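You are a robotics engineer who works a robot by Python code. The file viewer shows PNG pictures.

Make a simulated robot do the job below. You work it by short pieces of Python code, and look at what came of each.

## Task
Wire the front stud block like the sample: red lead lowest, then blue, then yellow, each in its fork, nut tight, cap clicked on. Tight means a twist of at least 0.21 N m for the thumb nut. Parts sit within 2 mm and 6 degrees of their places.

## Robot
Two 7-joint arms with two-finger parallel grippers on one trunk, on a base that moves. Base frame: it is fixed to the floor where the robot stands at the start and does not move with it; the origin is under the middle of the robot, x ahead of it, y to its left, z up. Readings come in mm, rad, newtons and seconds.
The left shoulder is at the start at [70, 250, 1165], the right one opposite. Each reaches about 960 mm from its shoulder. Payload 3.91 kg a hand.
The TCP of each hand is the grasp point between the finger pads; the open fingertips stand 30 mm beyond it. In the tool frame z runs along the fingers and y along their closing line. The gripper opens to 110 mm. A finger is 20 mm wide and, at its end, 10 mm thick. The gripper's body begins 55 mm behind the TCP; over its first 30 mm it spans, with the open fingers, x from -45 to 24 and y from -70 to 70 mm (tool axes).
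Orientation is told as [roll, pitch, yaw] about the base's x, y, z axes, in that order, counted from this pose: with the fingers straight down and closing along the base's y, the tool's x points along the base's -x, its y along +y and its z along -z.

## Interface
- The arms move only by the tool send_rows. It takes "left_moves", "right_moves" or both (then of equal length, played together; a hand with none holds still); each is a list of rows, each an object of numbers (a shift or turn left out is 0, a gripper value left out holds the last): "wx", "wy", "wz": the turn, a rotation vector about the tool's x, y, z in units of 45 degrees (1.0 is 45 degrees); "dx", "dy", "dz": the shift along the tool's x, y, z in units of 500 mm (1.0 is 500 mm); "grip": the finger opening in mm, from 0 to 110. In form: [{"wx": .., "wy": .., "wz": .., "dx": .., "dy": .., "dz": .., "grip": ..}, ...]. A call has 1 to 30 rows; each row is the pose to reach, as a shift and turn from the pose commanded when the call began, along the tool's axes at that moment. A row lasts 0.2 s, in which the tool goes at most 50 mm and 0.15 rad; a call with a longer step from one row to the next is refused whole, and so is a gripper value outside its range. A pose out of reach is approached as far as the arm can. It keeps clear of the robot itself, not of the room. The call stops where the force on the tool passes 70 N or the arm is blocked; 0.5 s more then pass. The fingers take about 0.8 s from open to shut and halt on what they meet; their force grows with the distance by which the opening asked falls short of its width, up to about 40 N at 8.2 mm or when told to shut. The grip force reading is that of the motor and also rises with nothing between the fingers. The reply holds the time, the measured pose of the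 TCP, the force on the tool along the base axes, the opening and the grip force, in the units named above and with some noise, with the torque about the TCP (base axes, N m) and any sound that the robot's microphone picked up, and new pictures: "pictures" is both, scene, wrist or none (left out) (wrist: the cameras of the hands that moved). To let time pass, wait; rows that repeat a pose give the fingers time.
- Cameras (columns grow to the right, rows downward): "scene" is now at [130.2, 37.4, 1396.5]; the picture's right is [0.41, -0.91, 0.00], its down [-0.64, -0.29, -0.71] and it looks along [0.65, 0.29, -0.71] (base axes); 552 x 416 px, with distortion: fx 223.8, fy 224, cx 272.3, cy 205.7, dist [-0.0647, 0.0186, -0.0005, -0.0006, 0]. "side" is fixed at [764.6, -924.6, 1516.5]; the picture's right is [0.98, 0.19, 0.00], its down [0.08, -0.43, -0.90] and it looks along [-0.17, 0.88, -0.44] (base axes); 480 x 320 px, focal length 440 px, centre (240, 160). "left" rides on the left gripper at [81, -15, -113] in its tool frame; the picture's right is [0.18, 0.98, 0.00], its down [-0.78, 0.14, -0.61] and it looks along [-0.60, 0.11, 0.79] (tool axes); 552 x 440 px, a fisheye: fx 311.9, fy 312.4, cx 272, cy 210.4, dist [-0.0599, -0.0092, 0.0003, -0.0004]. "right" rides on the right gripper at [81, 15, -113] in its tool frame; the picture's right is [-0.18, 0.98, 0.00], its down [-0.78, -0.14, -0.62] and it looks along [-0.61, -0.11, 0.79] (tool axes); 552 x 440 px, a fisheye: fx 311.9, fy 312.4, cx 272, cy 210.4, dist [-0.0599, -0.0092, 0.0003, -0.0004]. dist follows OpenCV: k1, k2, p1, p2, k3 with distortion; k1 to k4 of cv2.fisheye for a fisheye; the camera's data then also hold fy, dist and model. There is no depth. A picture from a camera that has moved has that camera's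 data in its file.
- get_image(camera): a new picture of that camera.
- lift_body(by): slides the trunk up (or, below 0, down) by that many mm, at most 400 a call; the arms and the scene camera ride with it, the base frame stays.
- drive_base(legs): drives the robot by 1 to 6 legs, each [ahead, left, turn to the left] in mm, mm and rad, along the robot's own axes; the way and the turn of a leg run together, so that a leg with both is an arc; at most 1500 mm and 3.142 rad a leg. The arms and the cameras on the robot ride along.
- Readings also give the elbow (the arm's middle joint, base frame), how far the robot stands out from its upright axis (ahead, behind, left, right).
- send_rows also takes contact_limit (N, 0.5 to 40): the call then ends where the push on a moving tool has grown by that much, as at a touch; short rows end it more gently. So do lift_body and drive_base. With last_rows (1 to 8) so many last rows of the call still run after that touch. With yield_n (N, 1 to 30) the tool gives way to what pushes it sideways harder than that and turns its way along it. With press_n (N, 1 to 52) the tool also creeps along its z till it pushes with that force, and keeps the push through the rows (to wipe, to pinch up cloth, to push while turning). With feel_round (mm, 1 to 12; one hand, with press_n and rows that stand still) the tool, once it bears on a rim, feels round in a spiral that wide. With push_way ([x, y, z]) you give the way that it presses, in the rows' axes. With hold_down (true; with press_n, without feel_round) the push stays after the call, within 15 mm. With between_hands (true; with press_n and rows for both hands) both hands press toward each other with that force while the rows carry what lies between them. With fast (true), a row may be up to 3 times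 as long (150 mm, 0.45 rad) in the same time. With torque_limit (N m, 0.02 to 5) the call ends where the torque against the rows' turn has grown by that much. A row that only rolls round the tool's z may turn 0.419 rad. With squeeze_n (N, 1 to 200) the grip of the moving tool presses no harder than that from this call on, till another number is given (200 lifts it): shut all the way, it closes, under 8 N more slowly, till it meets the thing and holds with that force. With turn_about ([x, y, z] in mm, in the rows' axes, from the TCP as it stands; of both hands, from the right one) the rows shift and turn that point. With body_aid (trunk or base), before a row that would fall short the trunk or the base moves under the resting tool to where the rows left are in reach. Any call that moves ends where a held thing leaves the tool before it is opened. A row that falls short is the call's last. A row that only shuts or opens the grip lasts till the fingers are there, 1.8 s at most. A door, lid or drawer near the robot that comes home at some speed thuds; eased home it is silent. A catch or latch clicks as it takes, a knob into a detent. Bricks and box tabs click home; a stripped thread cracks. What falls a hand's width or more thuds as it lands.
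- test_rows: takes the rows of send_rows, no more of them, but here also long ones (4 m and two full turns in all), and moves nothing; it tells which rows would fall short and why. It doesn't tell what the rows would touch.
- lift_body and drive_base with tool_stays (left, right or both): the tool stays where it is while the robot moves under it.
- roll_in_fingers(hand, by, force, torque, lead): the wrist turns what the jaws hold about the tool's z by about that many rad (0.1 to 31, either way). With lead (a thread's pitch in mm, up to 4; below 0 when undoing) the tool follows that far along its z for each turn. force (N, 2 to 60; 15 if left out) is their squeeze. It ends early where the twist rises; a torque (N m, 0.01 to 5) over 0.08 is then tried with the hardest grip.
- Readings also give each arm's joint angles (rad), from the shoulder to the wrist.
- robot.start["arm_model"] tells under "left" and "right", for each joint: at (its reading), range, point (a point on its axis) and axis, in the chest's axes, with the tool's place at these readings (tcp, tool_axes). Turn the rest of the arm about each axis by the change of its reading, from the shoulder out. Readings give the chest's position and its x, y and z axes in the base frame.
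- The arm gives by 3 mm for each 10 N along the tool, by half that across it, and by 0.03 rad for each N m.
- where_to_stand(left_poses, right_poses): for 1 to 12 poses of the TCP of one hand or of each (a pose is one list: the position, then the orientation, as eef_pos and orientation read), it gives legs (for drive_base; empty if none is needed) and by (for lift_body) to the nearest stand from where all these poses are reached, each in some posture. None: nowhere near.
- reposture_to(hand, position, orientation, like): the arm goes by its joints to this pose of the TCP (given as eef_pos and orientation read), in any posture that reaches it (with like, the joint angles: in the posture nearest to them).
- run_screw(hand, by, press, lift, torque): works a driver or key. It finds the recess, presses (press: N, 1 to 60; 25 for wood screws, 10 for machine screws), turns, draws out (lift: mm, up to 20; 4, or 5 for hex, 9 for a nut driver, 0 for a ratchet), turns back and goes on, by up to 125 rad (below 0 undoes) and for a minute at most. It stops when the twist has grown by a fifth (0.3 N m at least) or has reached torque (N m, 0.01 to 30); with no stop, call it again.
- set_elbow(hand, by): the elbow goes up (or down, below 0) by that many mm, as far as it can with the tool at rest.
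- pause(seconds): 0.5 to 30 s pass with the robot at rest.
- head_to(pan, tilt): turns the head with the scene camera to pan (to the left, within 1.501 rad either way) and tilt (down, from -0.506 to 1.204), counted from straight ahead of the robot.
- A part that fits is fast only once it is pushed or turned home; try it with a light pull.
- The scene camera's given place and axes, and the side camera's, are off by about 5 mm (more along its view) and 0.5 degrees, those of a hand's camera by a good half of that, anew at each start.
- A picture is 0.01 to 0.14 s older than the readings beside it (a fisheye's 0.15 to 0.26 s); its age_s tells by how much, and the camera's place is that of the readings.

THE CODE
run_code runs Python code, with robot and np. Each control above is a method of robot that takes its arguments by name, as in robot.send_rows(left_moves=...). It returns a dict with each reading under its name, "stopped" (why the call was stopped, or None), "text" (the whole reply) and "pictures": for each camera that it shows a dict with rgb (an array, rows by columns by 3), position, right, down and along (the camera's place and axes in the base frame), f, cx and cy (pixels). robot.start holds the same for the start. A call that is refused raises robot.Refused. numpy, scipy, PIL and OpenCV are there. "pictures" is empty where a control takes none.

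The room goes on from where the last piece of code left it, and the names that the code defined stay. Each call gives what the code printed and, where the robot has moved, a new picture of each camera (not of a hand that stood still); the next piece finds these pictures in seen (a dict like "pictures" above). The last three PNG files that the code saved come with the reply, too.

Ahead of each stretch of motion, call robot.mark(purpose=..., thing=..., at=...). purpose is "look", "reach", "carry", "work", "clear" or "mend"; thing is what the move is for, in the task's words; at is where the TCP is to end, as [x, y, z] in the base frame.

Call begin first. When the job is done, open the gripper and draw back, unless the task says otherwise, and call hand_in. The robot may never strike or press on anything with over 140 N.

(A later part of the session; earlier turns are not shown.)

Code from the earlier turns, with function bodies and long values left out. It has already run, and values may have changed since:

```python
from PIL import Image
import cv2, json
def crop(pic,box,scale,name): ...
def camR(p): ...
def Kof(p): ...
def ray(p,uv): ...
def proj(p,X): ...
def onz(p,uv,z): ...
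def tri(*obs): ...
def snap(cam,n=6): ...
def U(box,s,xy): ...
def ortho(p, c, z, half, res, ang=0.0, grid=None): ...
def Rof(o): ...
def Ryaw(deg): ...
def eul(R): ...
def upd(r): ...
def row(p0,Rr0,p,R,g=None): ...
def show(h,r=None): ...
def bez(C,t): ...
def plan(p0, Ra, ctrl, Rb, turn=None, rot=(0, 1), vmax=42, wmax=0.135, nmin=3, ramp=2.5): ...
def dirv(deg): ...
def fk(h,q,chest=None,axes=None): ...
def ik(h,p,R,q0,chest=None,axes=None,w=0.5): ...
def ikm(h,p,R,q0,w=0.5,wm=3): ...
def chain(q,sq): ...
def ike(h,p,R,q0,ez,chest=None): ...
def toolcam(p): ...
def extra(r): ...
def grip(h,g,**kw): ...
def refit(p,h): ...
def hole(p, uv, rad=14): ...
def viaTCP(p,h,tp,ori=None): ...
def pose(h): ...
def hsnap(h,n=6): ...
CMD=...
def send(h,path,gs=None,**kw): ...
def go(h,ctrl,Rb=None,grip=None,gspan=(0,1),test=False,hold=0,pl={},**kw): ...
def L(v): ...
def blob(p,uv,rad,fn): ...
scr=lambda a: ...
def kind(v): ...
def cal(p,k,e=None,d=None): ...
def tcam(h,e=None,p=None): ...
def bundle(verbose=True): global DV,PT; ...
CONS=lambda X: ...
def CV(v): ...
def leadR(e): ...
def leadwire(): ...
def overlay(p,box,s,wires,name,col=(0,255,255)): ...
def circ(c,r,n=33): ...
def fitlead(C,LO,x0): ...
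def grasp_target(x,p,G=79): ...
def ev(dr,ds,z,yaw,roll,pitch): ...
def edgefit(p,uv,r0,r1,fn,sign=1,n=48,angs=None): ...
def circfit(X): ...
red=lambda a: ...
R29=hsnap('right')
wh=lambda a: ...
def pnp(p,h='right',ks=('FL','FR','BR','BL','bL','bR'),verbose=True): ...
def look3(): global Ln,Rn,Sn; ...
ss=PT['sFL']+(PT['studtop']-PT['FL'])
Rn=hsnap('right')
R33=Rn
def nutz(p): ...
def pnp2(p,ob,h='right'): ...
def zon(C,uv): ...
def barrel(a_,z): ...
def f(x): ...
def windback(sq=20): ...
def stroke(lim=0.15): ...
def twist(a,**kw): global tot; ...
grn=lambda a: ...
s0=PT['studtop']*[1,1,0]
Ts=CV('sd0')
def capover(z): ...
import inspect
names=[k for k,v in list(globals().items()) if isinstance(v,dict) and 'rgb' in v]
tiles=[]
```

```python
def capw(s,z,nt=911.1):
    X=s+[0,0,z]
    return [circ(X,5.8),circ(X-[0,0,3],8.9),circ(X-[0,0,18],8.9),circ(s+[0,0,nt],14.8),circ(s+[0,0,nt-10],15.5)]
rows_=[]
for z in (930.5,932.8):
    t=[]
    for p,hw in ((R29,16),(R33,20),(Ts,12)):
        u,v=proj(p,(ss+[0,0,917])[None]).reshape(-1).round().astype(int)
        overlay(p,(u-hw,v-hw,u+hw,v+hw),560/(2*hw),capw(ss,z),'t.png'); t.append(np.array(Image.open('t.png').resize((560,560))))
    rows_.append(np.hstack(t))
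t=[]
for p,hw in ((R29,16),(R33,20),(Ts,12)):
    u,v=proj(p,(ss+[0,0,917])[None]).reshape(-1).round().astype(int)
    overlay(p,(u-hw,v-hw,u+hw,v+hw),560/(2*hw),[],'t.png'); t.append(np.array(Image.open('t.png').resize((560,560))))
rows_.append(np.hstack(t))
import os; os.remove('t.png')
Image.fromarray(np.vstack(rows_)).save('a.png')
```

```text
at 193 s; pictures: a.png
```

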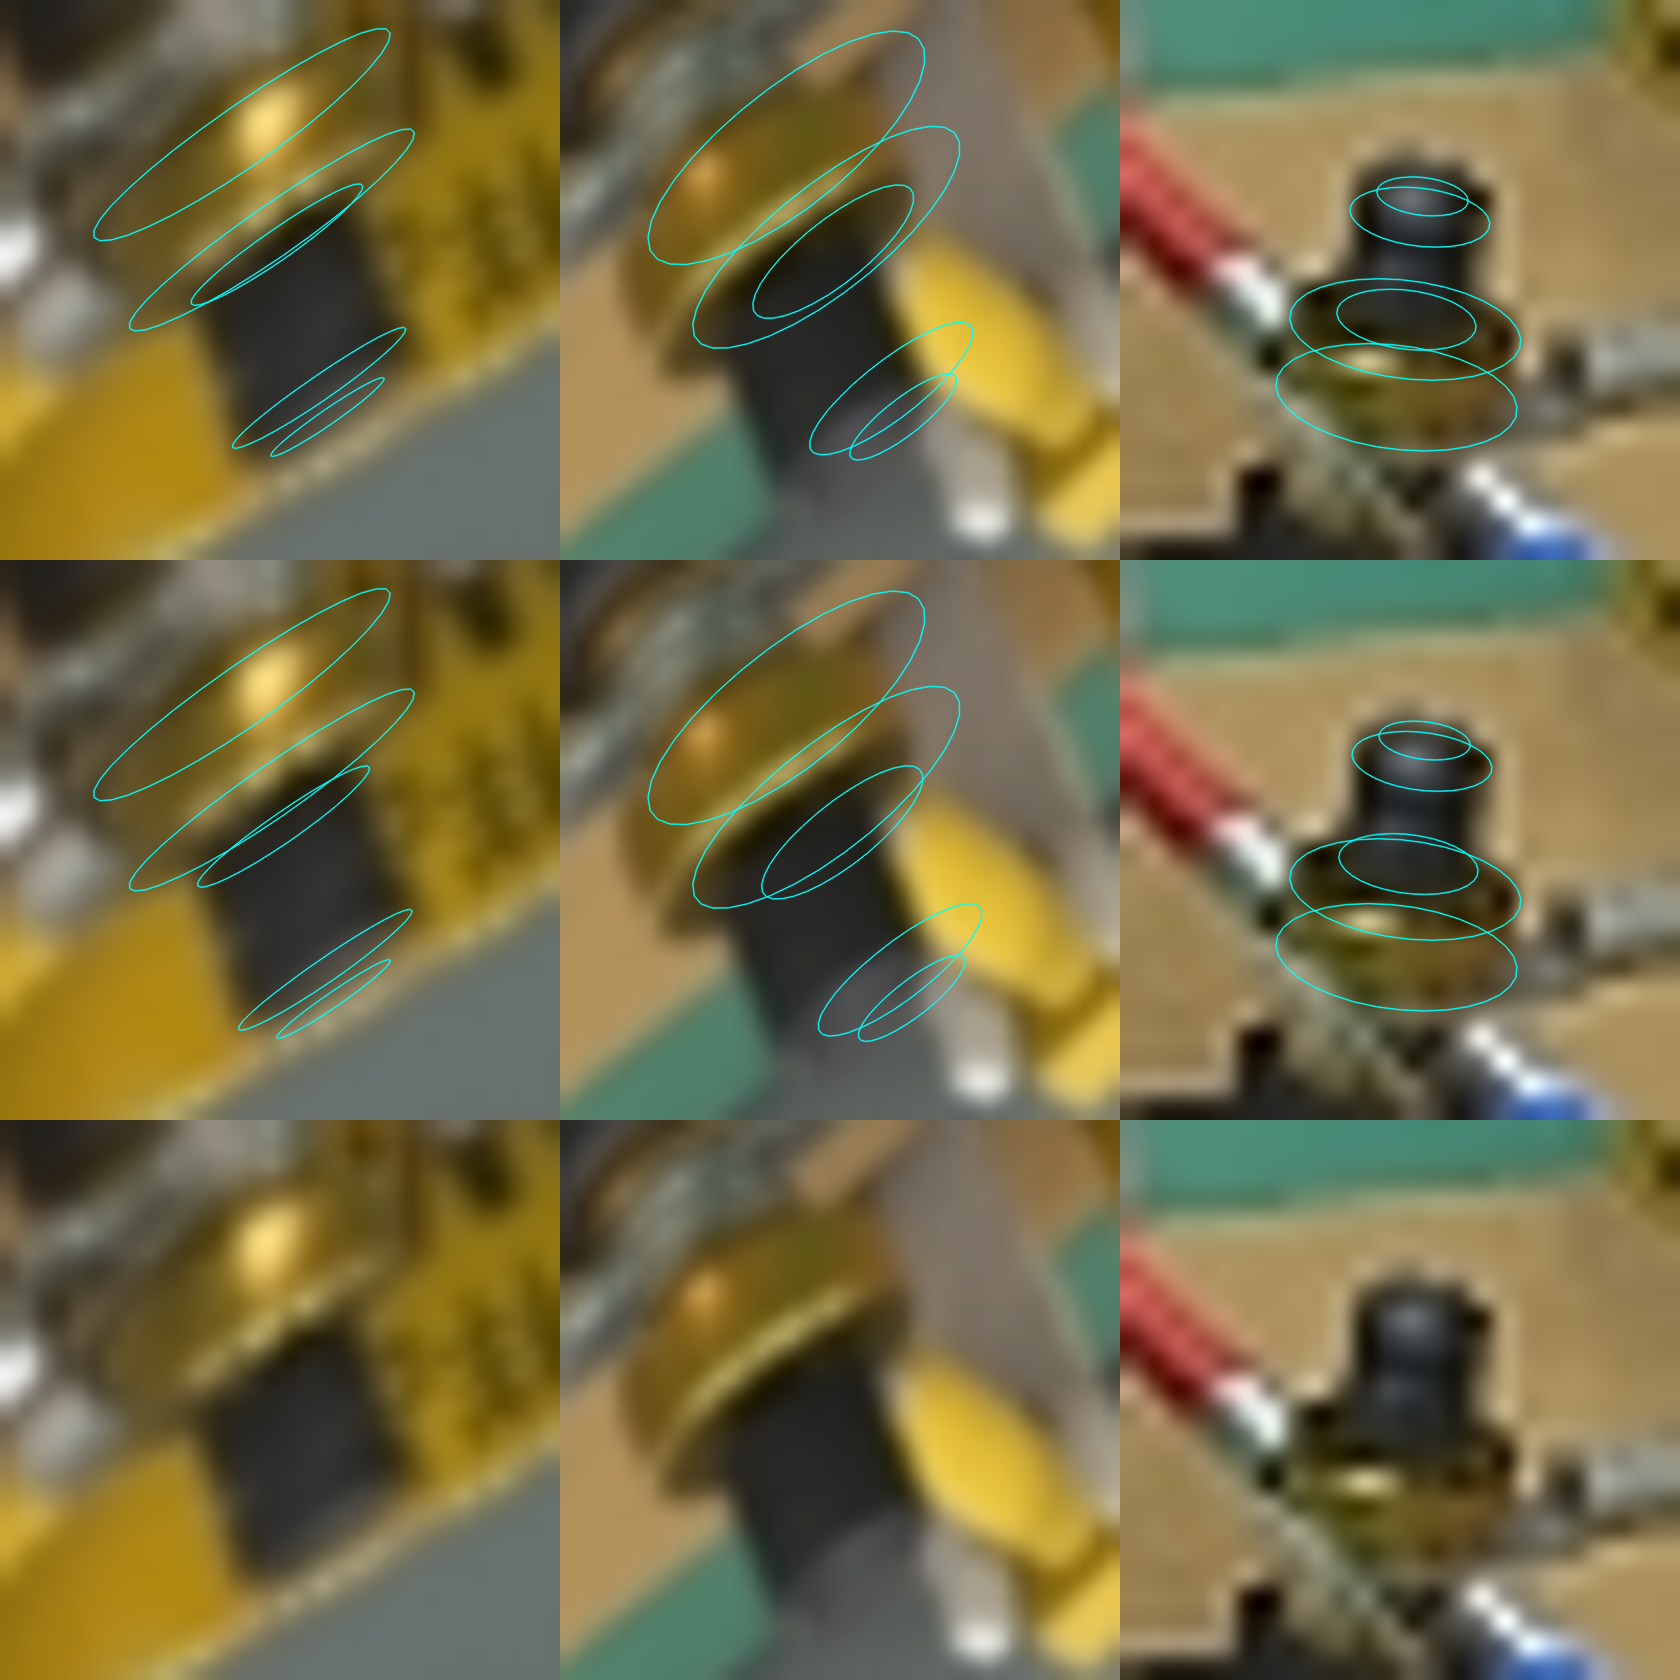

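```python
r=robot.get_image(camera='side'); print({k:v for k,v in r.items() if k not in('pictures','text')}); print(r['text'][:600])
```

```text
{'stopped': None, 'taken': ''}
taken
at 193 s; pictures: none, as the robot has not moved
```

```python
robot.mark(purpose='work',thing='cap',at=[594,182,949])
d=1.2
r=upd(robot.send_rows(right_moves=[dict(dz=-d/500)]*2)); show('right',r); extra(r)
Fz=r['right_wrist_force'][2]
if Fz>-2:
    d=min(7,(Fz+3.5)*0.3)
    r=upd(robot.send_rows(right_moves=[dict(dz=-d*k/500) for k in (.5,.85,1,1)])); show('right',r); extra(r)
CMD['right']=pose('right')
look3(); capover(932.8)
```

```text
right t 193.3 pos [593.8, 182.0, 948.3] ori [ -0.4    0.17 134.01] F [-2.6, -1.7, 17.2] T [-0.09, 0.02, 0.0] gap 16.9 gf 34.6 stop None
   q [1.642, -0.168, -1.758, 1.114, -1.426, 1.421, 2.066] elbow [460.0, -162.6, 1192.7]
   extra {"right joints allow a turn about the tool's z of": [0.873, -5.061]}
right t 194.2 pos [593.9, 182.0, 948.3] ori [ -0.17   0.06 134.13] F [-2.0, -0.5, 4.4] T [-0.06, 0.04, -0.05] gap 16.9 gf 34.9 stop None
   q [1.644, -0.164, -1.756, 1.119, -1.424, 1.422, 2.068] elbow [462.3, -166.4, 1193.6]
   extra {"right joints allow a turn about the tool's z of": [0.873, -5.061]}
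at 194 s; pictures: scene, side, a.png, c.png, b.png
```

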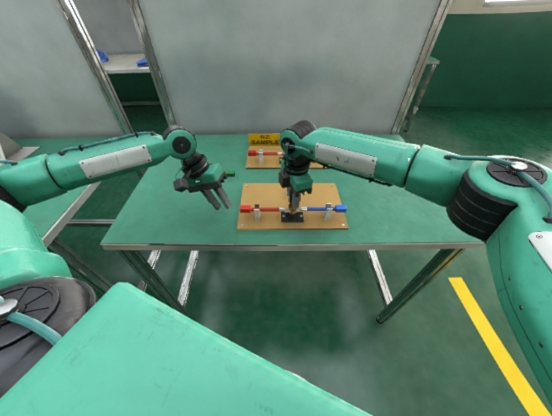

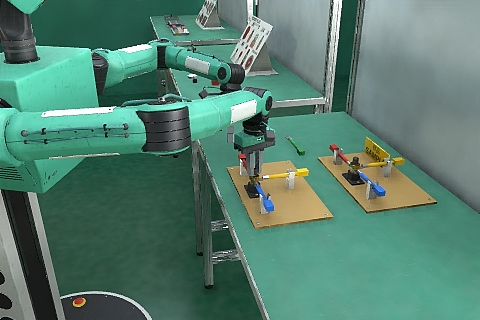

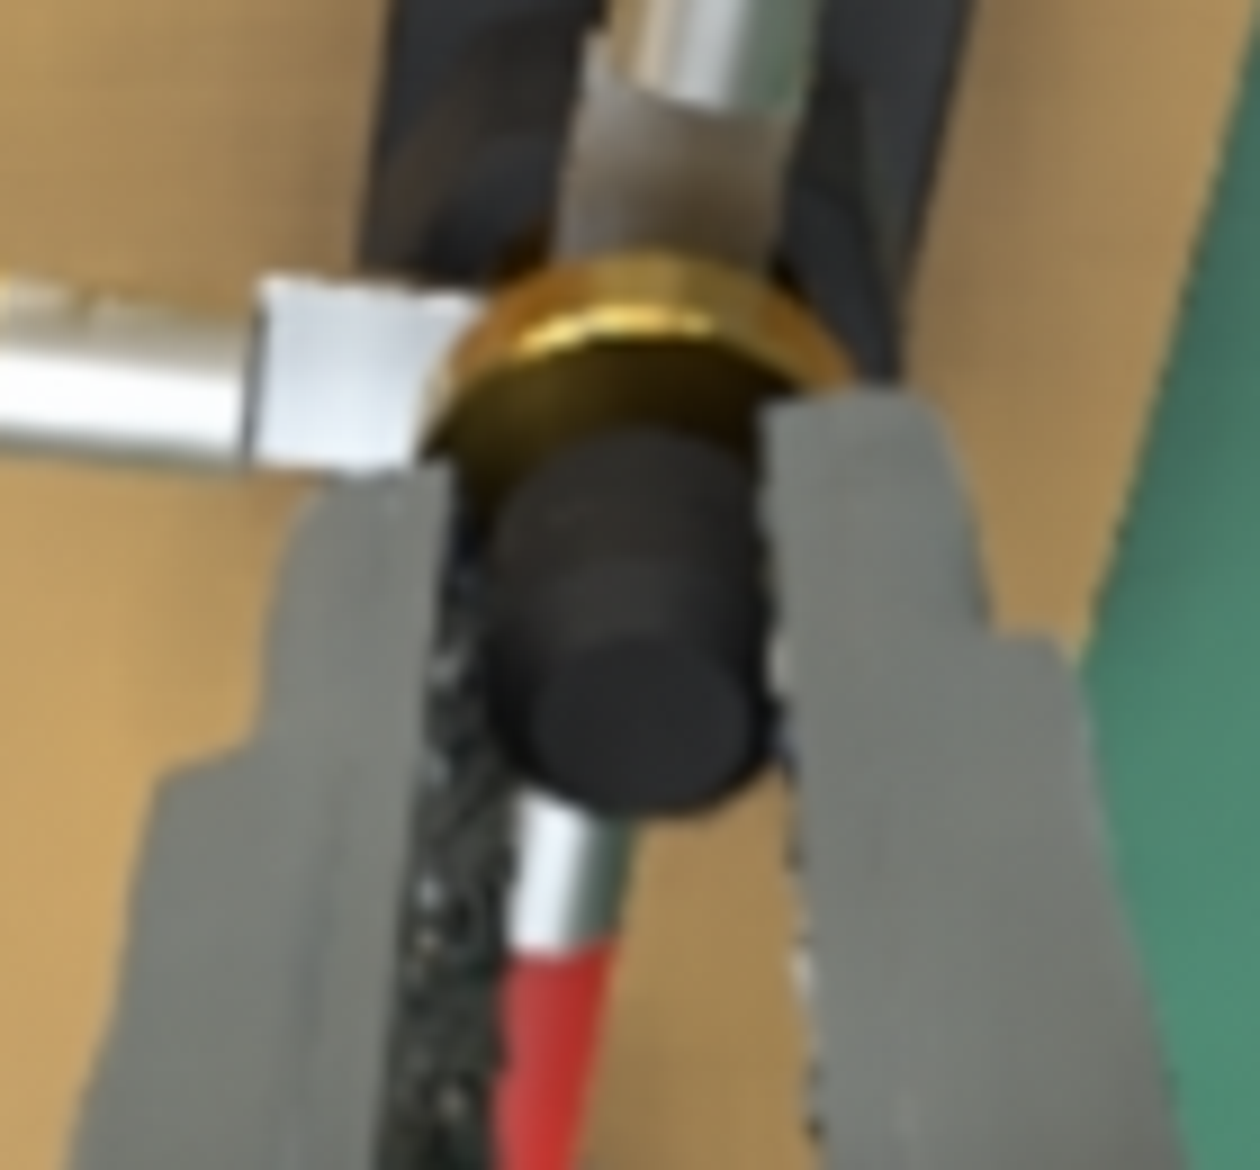

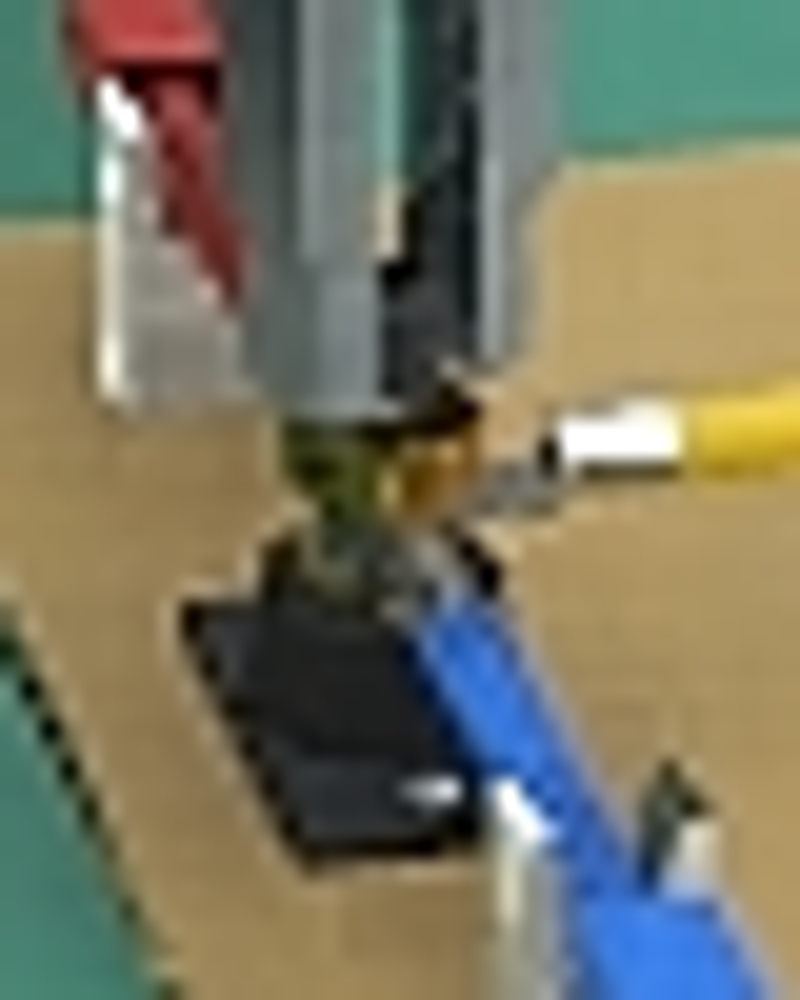

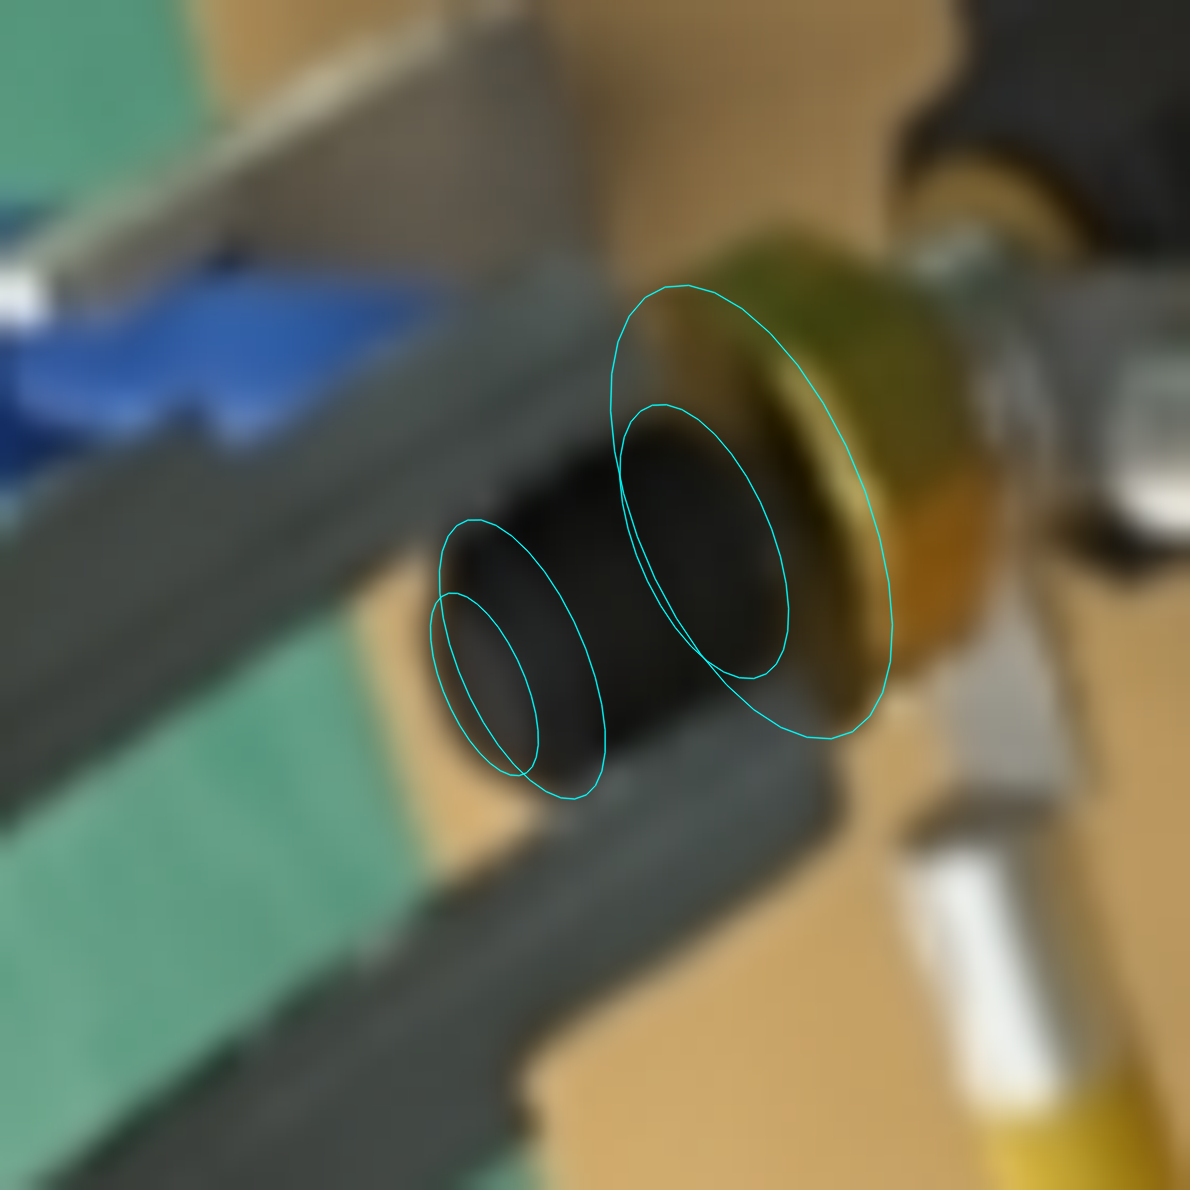

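```python
d=3.7
r=upd(robot.send_rows(right_moves=[dict(dz=-d*k/500) for k in (.6,1,1,1)])); show('right',r); extra(r)
CMD['right']=pose('right')
```

```text
right t 195.1 pos [593.9, 182.0, 948.3] ori [ -0.17   0.06 134.01] F [-2.8, -0.9, -5.4] T [-0.01, 0.07, 0.01] gap 16.9 gf 34.9 stop None
   q [1.646, -0.164, -1.756, 1.122, -1.422, 1.422, 2.072] elbow [462.3, -166.4, 1193.6]
   extra {'left_mean force': [-0.25, -0.19, -0.1], 'right_mean force': [-1.78, -0.06, -4.38], "right joints allow a turn about the tool's z of": [0.873, -5.061]}
at 195 s; pictures: scene, side
```

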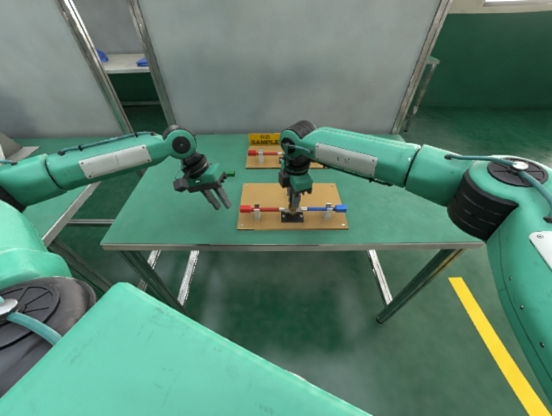

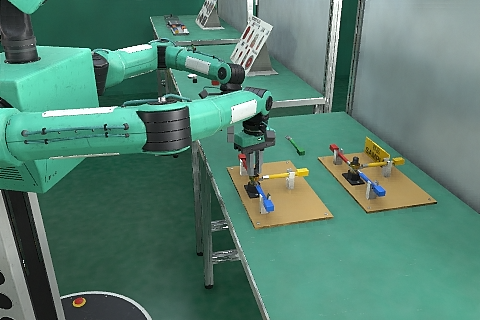

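```python
goal=[530,60,1060]
robot.mark(purpose='clear',thing='cap',at=goal)
r=upd(robot.send_rows(right_moves=[dict(dz=1.5/500,grip=28),dict(dz=1.5/500,grip=38),dict(dz=1.5/500,grip=38)])); show('right',r); extra(r)
CMD['right']=pose('right')
ctrl=[[594,182,1010],[594,182,1045],goal]
if r['right_finger_gap']>25 and go('right',ctrl,test=1):
    r=go('right',ctrl,hold=1)
look3(); capover(932.8)
crop(Sn,(220,130,410,230),7,'c.png')
Image.fromarray(np.hstack([Ln['rgb'],Rn['rgb']]).astype(np.uint8)).resize((1656,660),Image.BICUBIC).save('a.png')
```

```text
right t 195.8 pos [594.7, 181.1, 948.8] ori [ -0.06   0.17 133.96] F [0.2, -0.9, -0.1] T [0.0, 0.02, 0.0] gap 38.0 gf 0.1 stop None
   q [1.644, -0.164, -1.756, 1.117, -1.422, 1.424, 2.066] elbow [462.3, -166.4, 1193.6]
   extra {'left_mean force': [0.02, 0.21, -0.28], 'right_mean force': [0.23, -0.11, 0.51], "right joints allow a turn about the tool's z of": [0.873, -5.061]}
8 rows
every row is in reach
9 rows right t 197.8 pos [529.0, 58.8, 1061.1] ori [ -0.11   0.17 133.96] F [0.4, 0.0, 0.2] T [0.03, 0.0, 0.02] gap 38.0 gf 0.0 stop None
   q [1.827, 0.19, -1.651, 1.639, -1.328, 1.522, 2.236] elbow [453.6, -305.7, 1265.3]
   extra {"right joints allow a turn about the tool's z of": [1.396, -5.236]}
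   meas-cmd [-1.  -1.2  1.1]
at 198 s; pictures: scene, right, side, b.png, c.png, a.png
```

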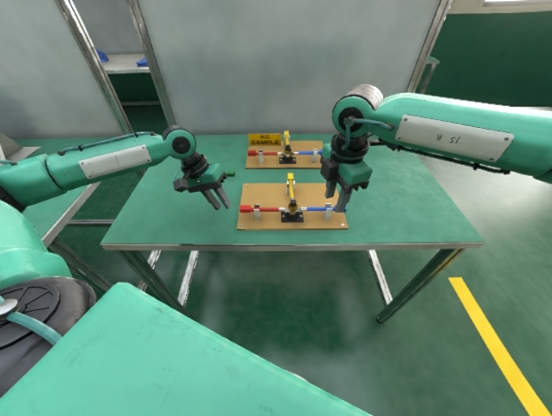

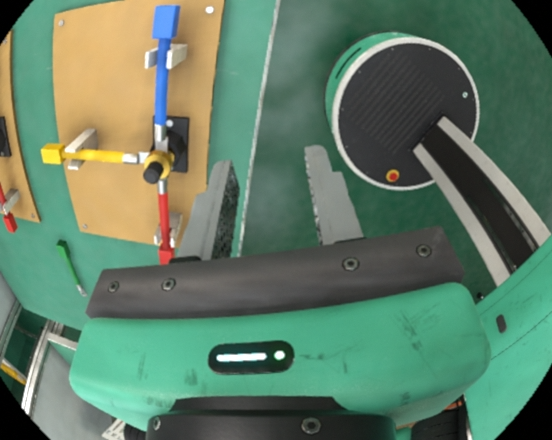

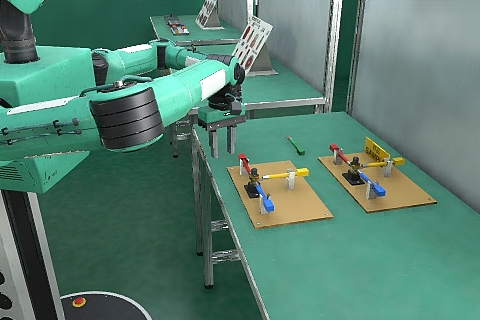

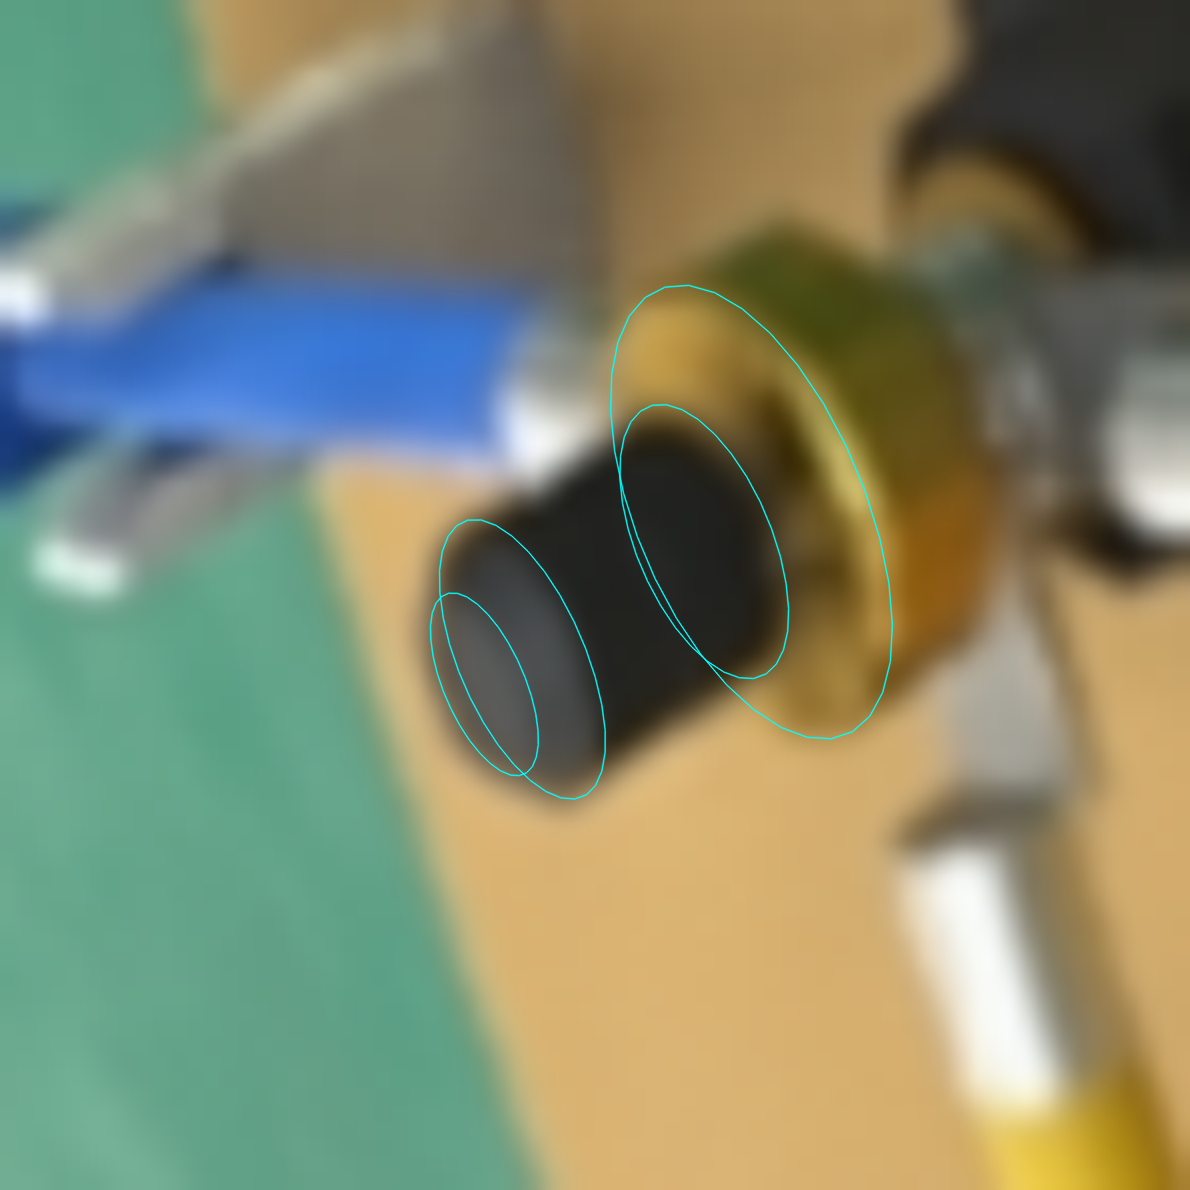

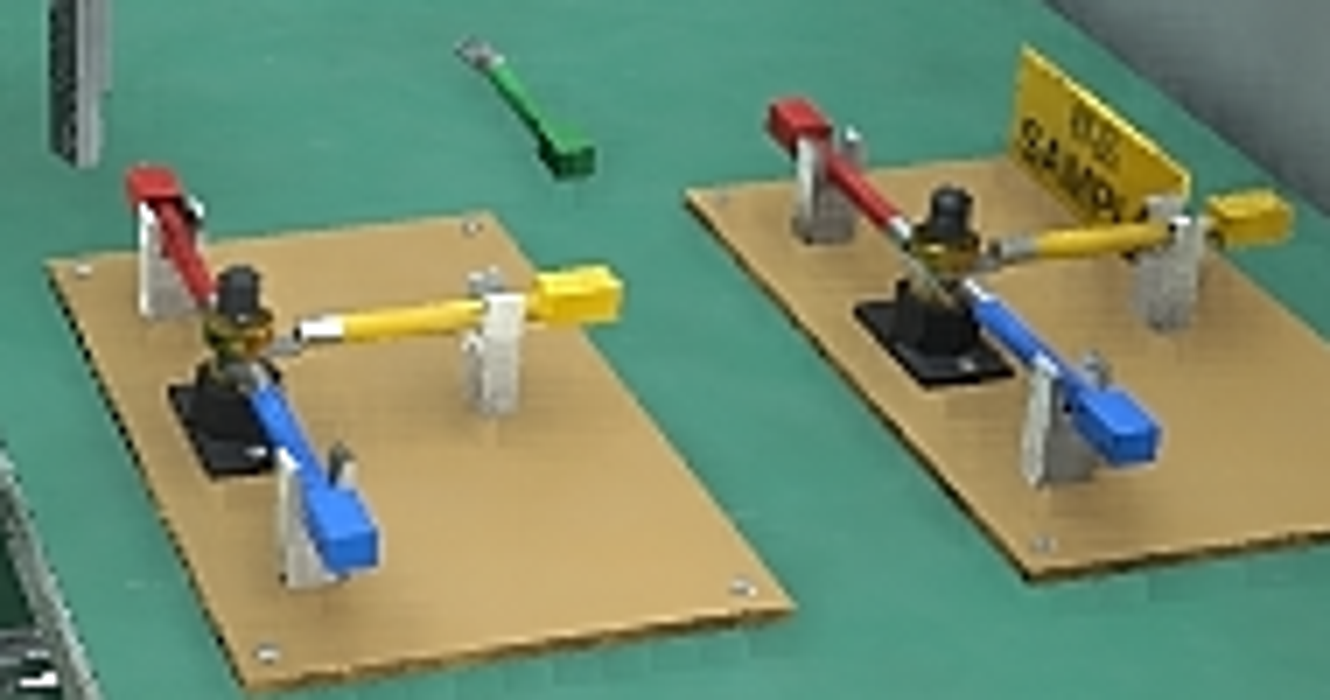

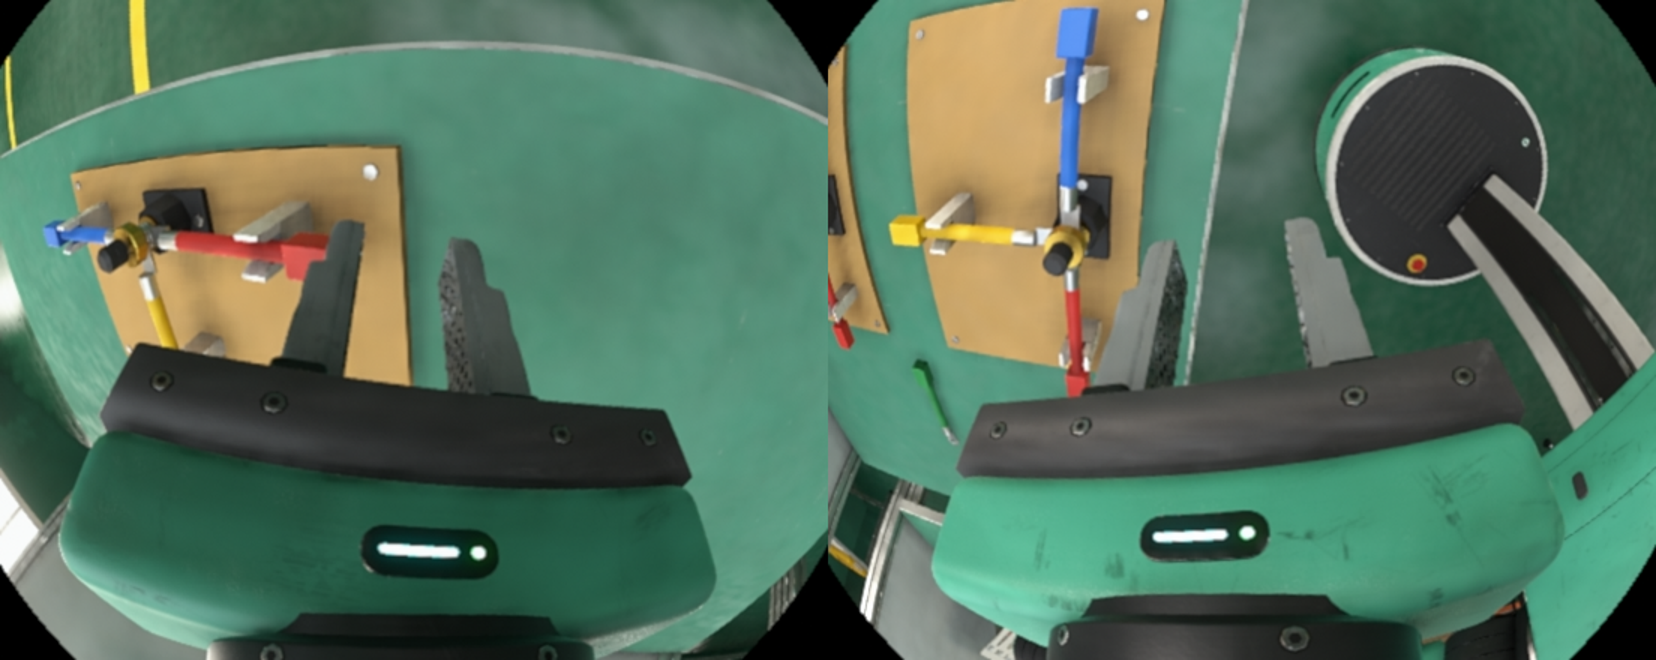

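```python
Sf=snap('side',20); Tq=dict(Ts); Tq['rgb']=Sf['rgb']
t=[];t2=[]
for s_ in (s0,ss):
    u,v=proj(Tq,(s_+[0,0,905])[None]).reshape(-1).round().astype(int); hw=16
    overlay(Tq,(u-hw,v-hw,u+hw,v+hw),20,capw(s_,932.8),'t.png'); t.append(np.array(Image.open('t.png')))
    overlay(Tq,(u-hw,v-hw,u+hw,v+hw),20,[],'t.png'); t2.append(np.array(Image.open('t.png')))
os.remove('t.png')
Image.fromarray(np.vstack([np.hstack(t),np.hstack(t2)])).save('a.png')
crop(snap('scene',12),(230,122,355,236),9,'b.png')
crop(Rn,(30,0,230,275),4.5 if False else 4,'c.png')
```

```text
at 198 s; pictures: a.png, b.png, c.png
```

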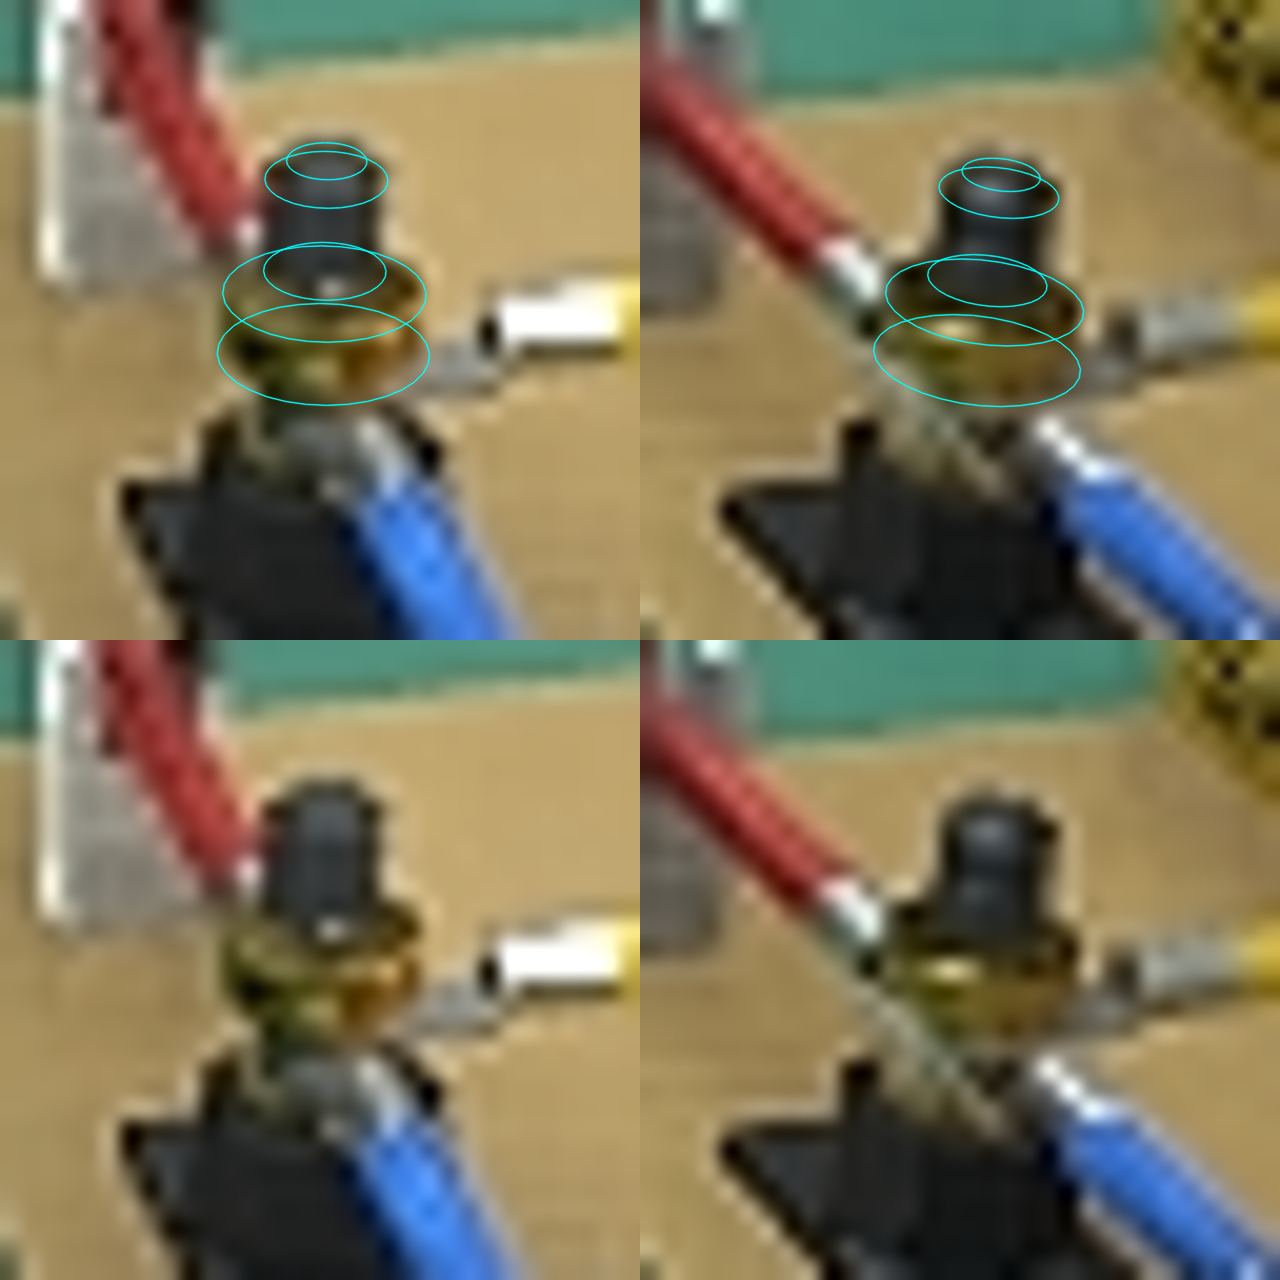

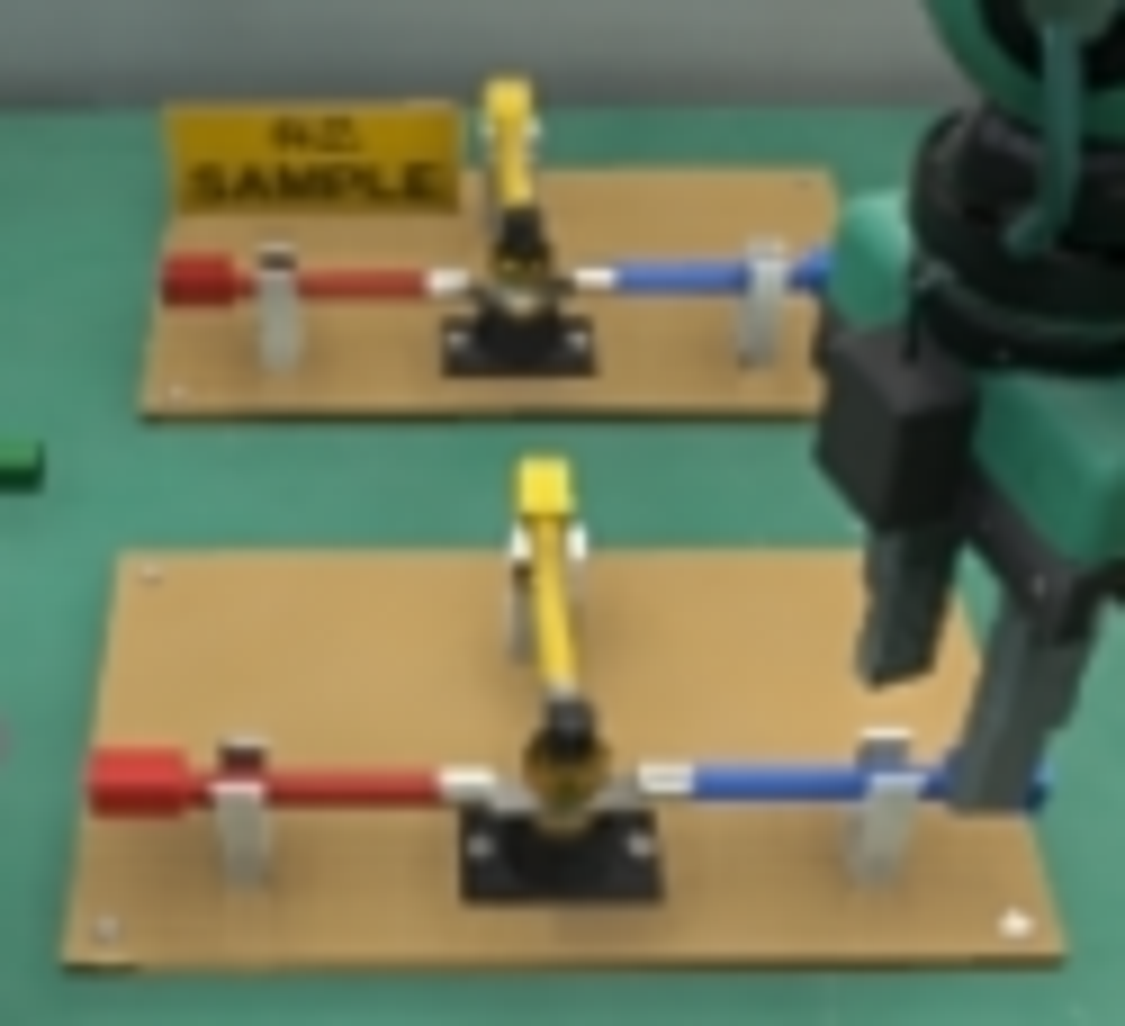

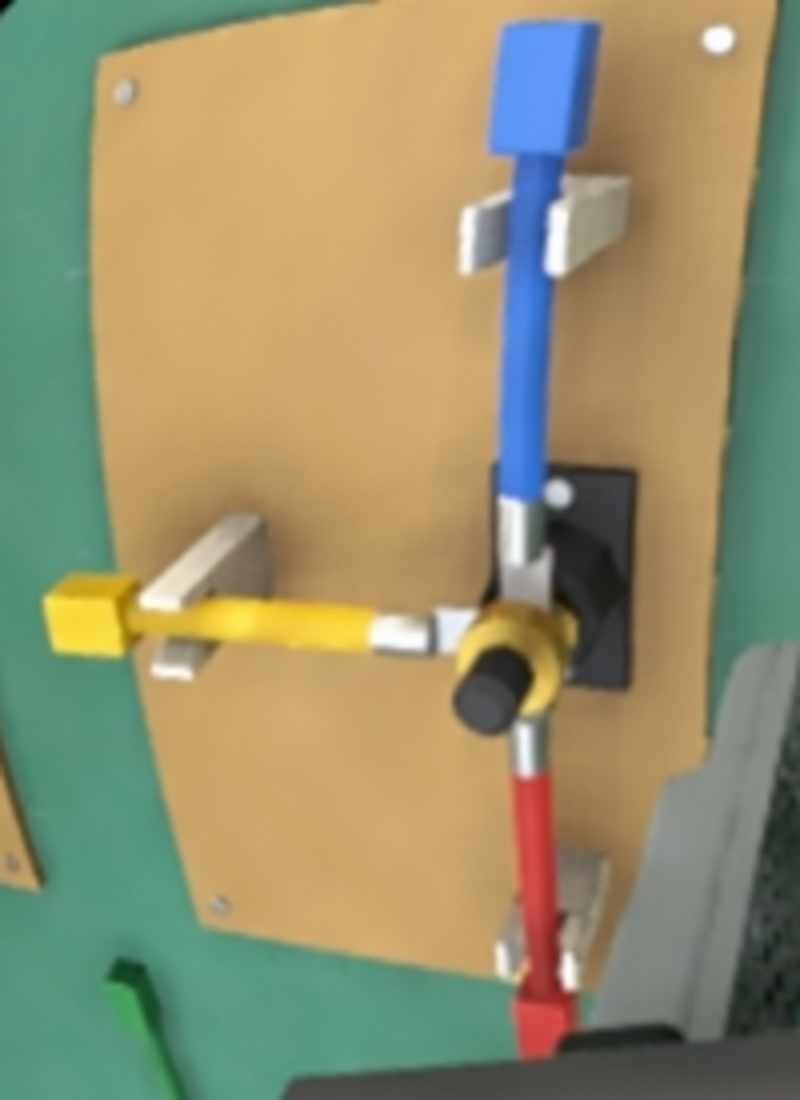

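Request:
hand_in()

```text
Handed in.
```

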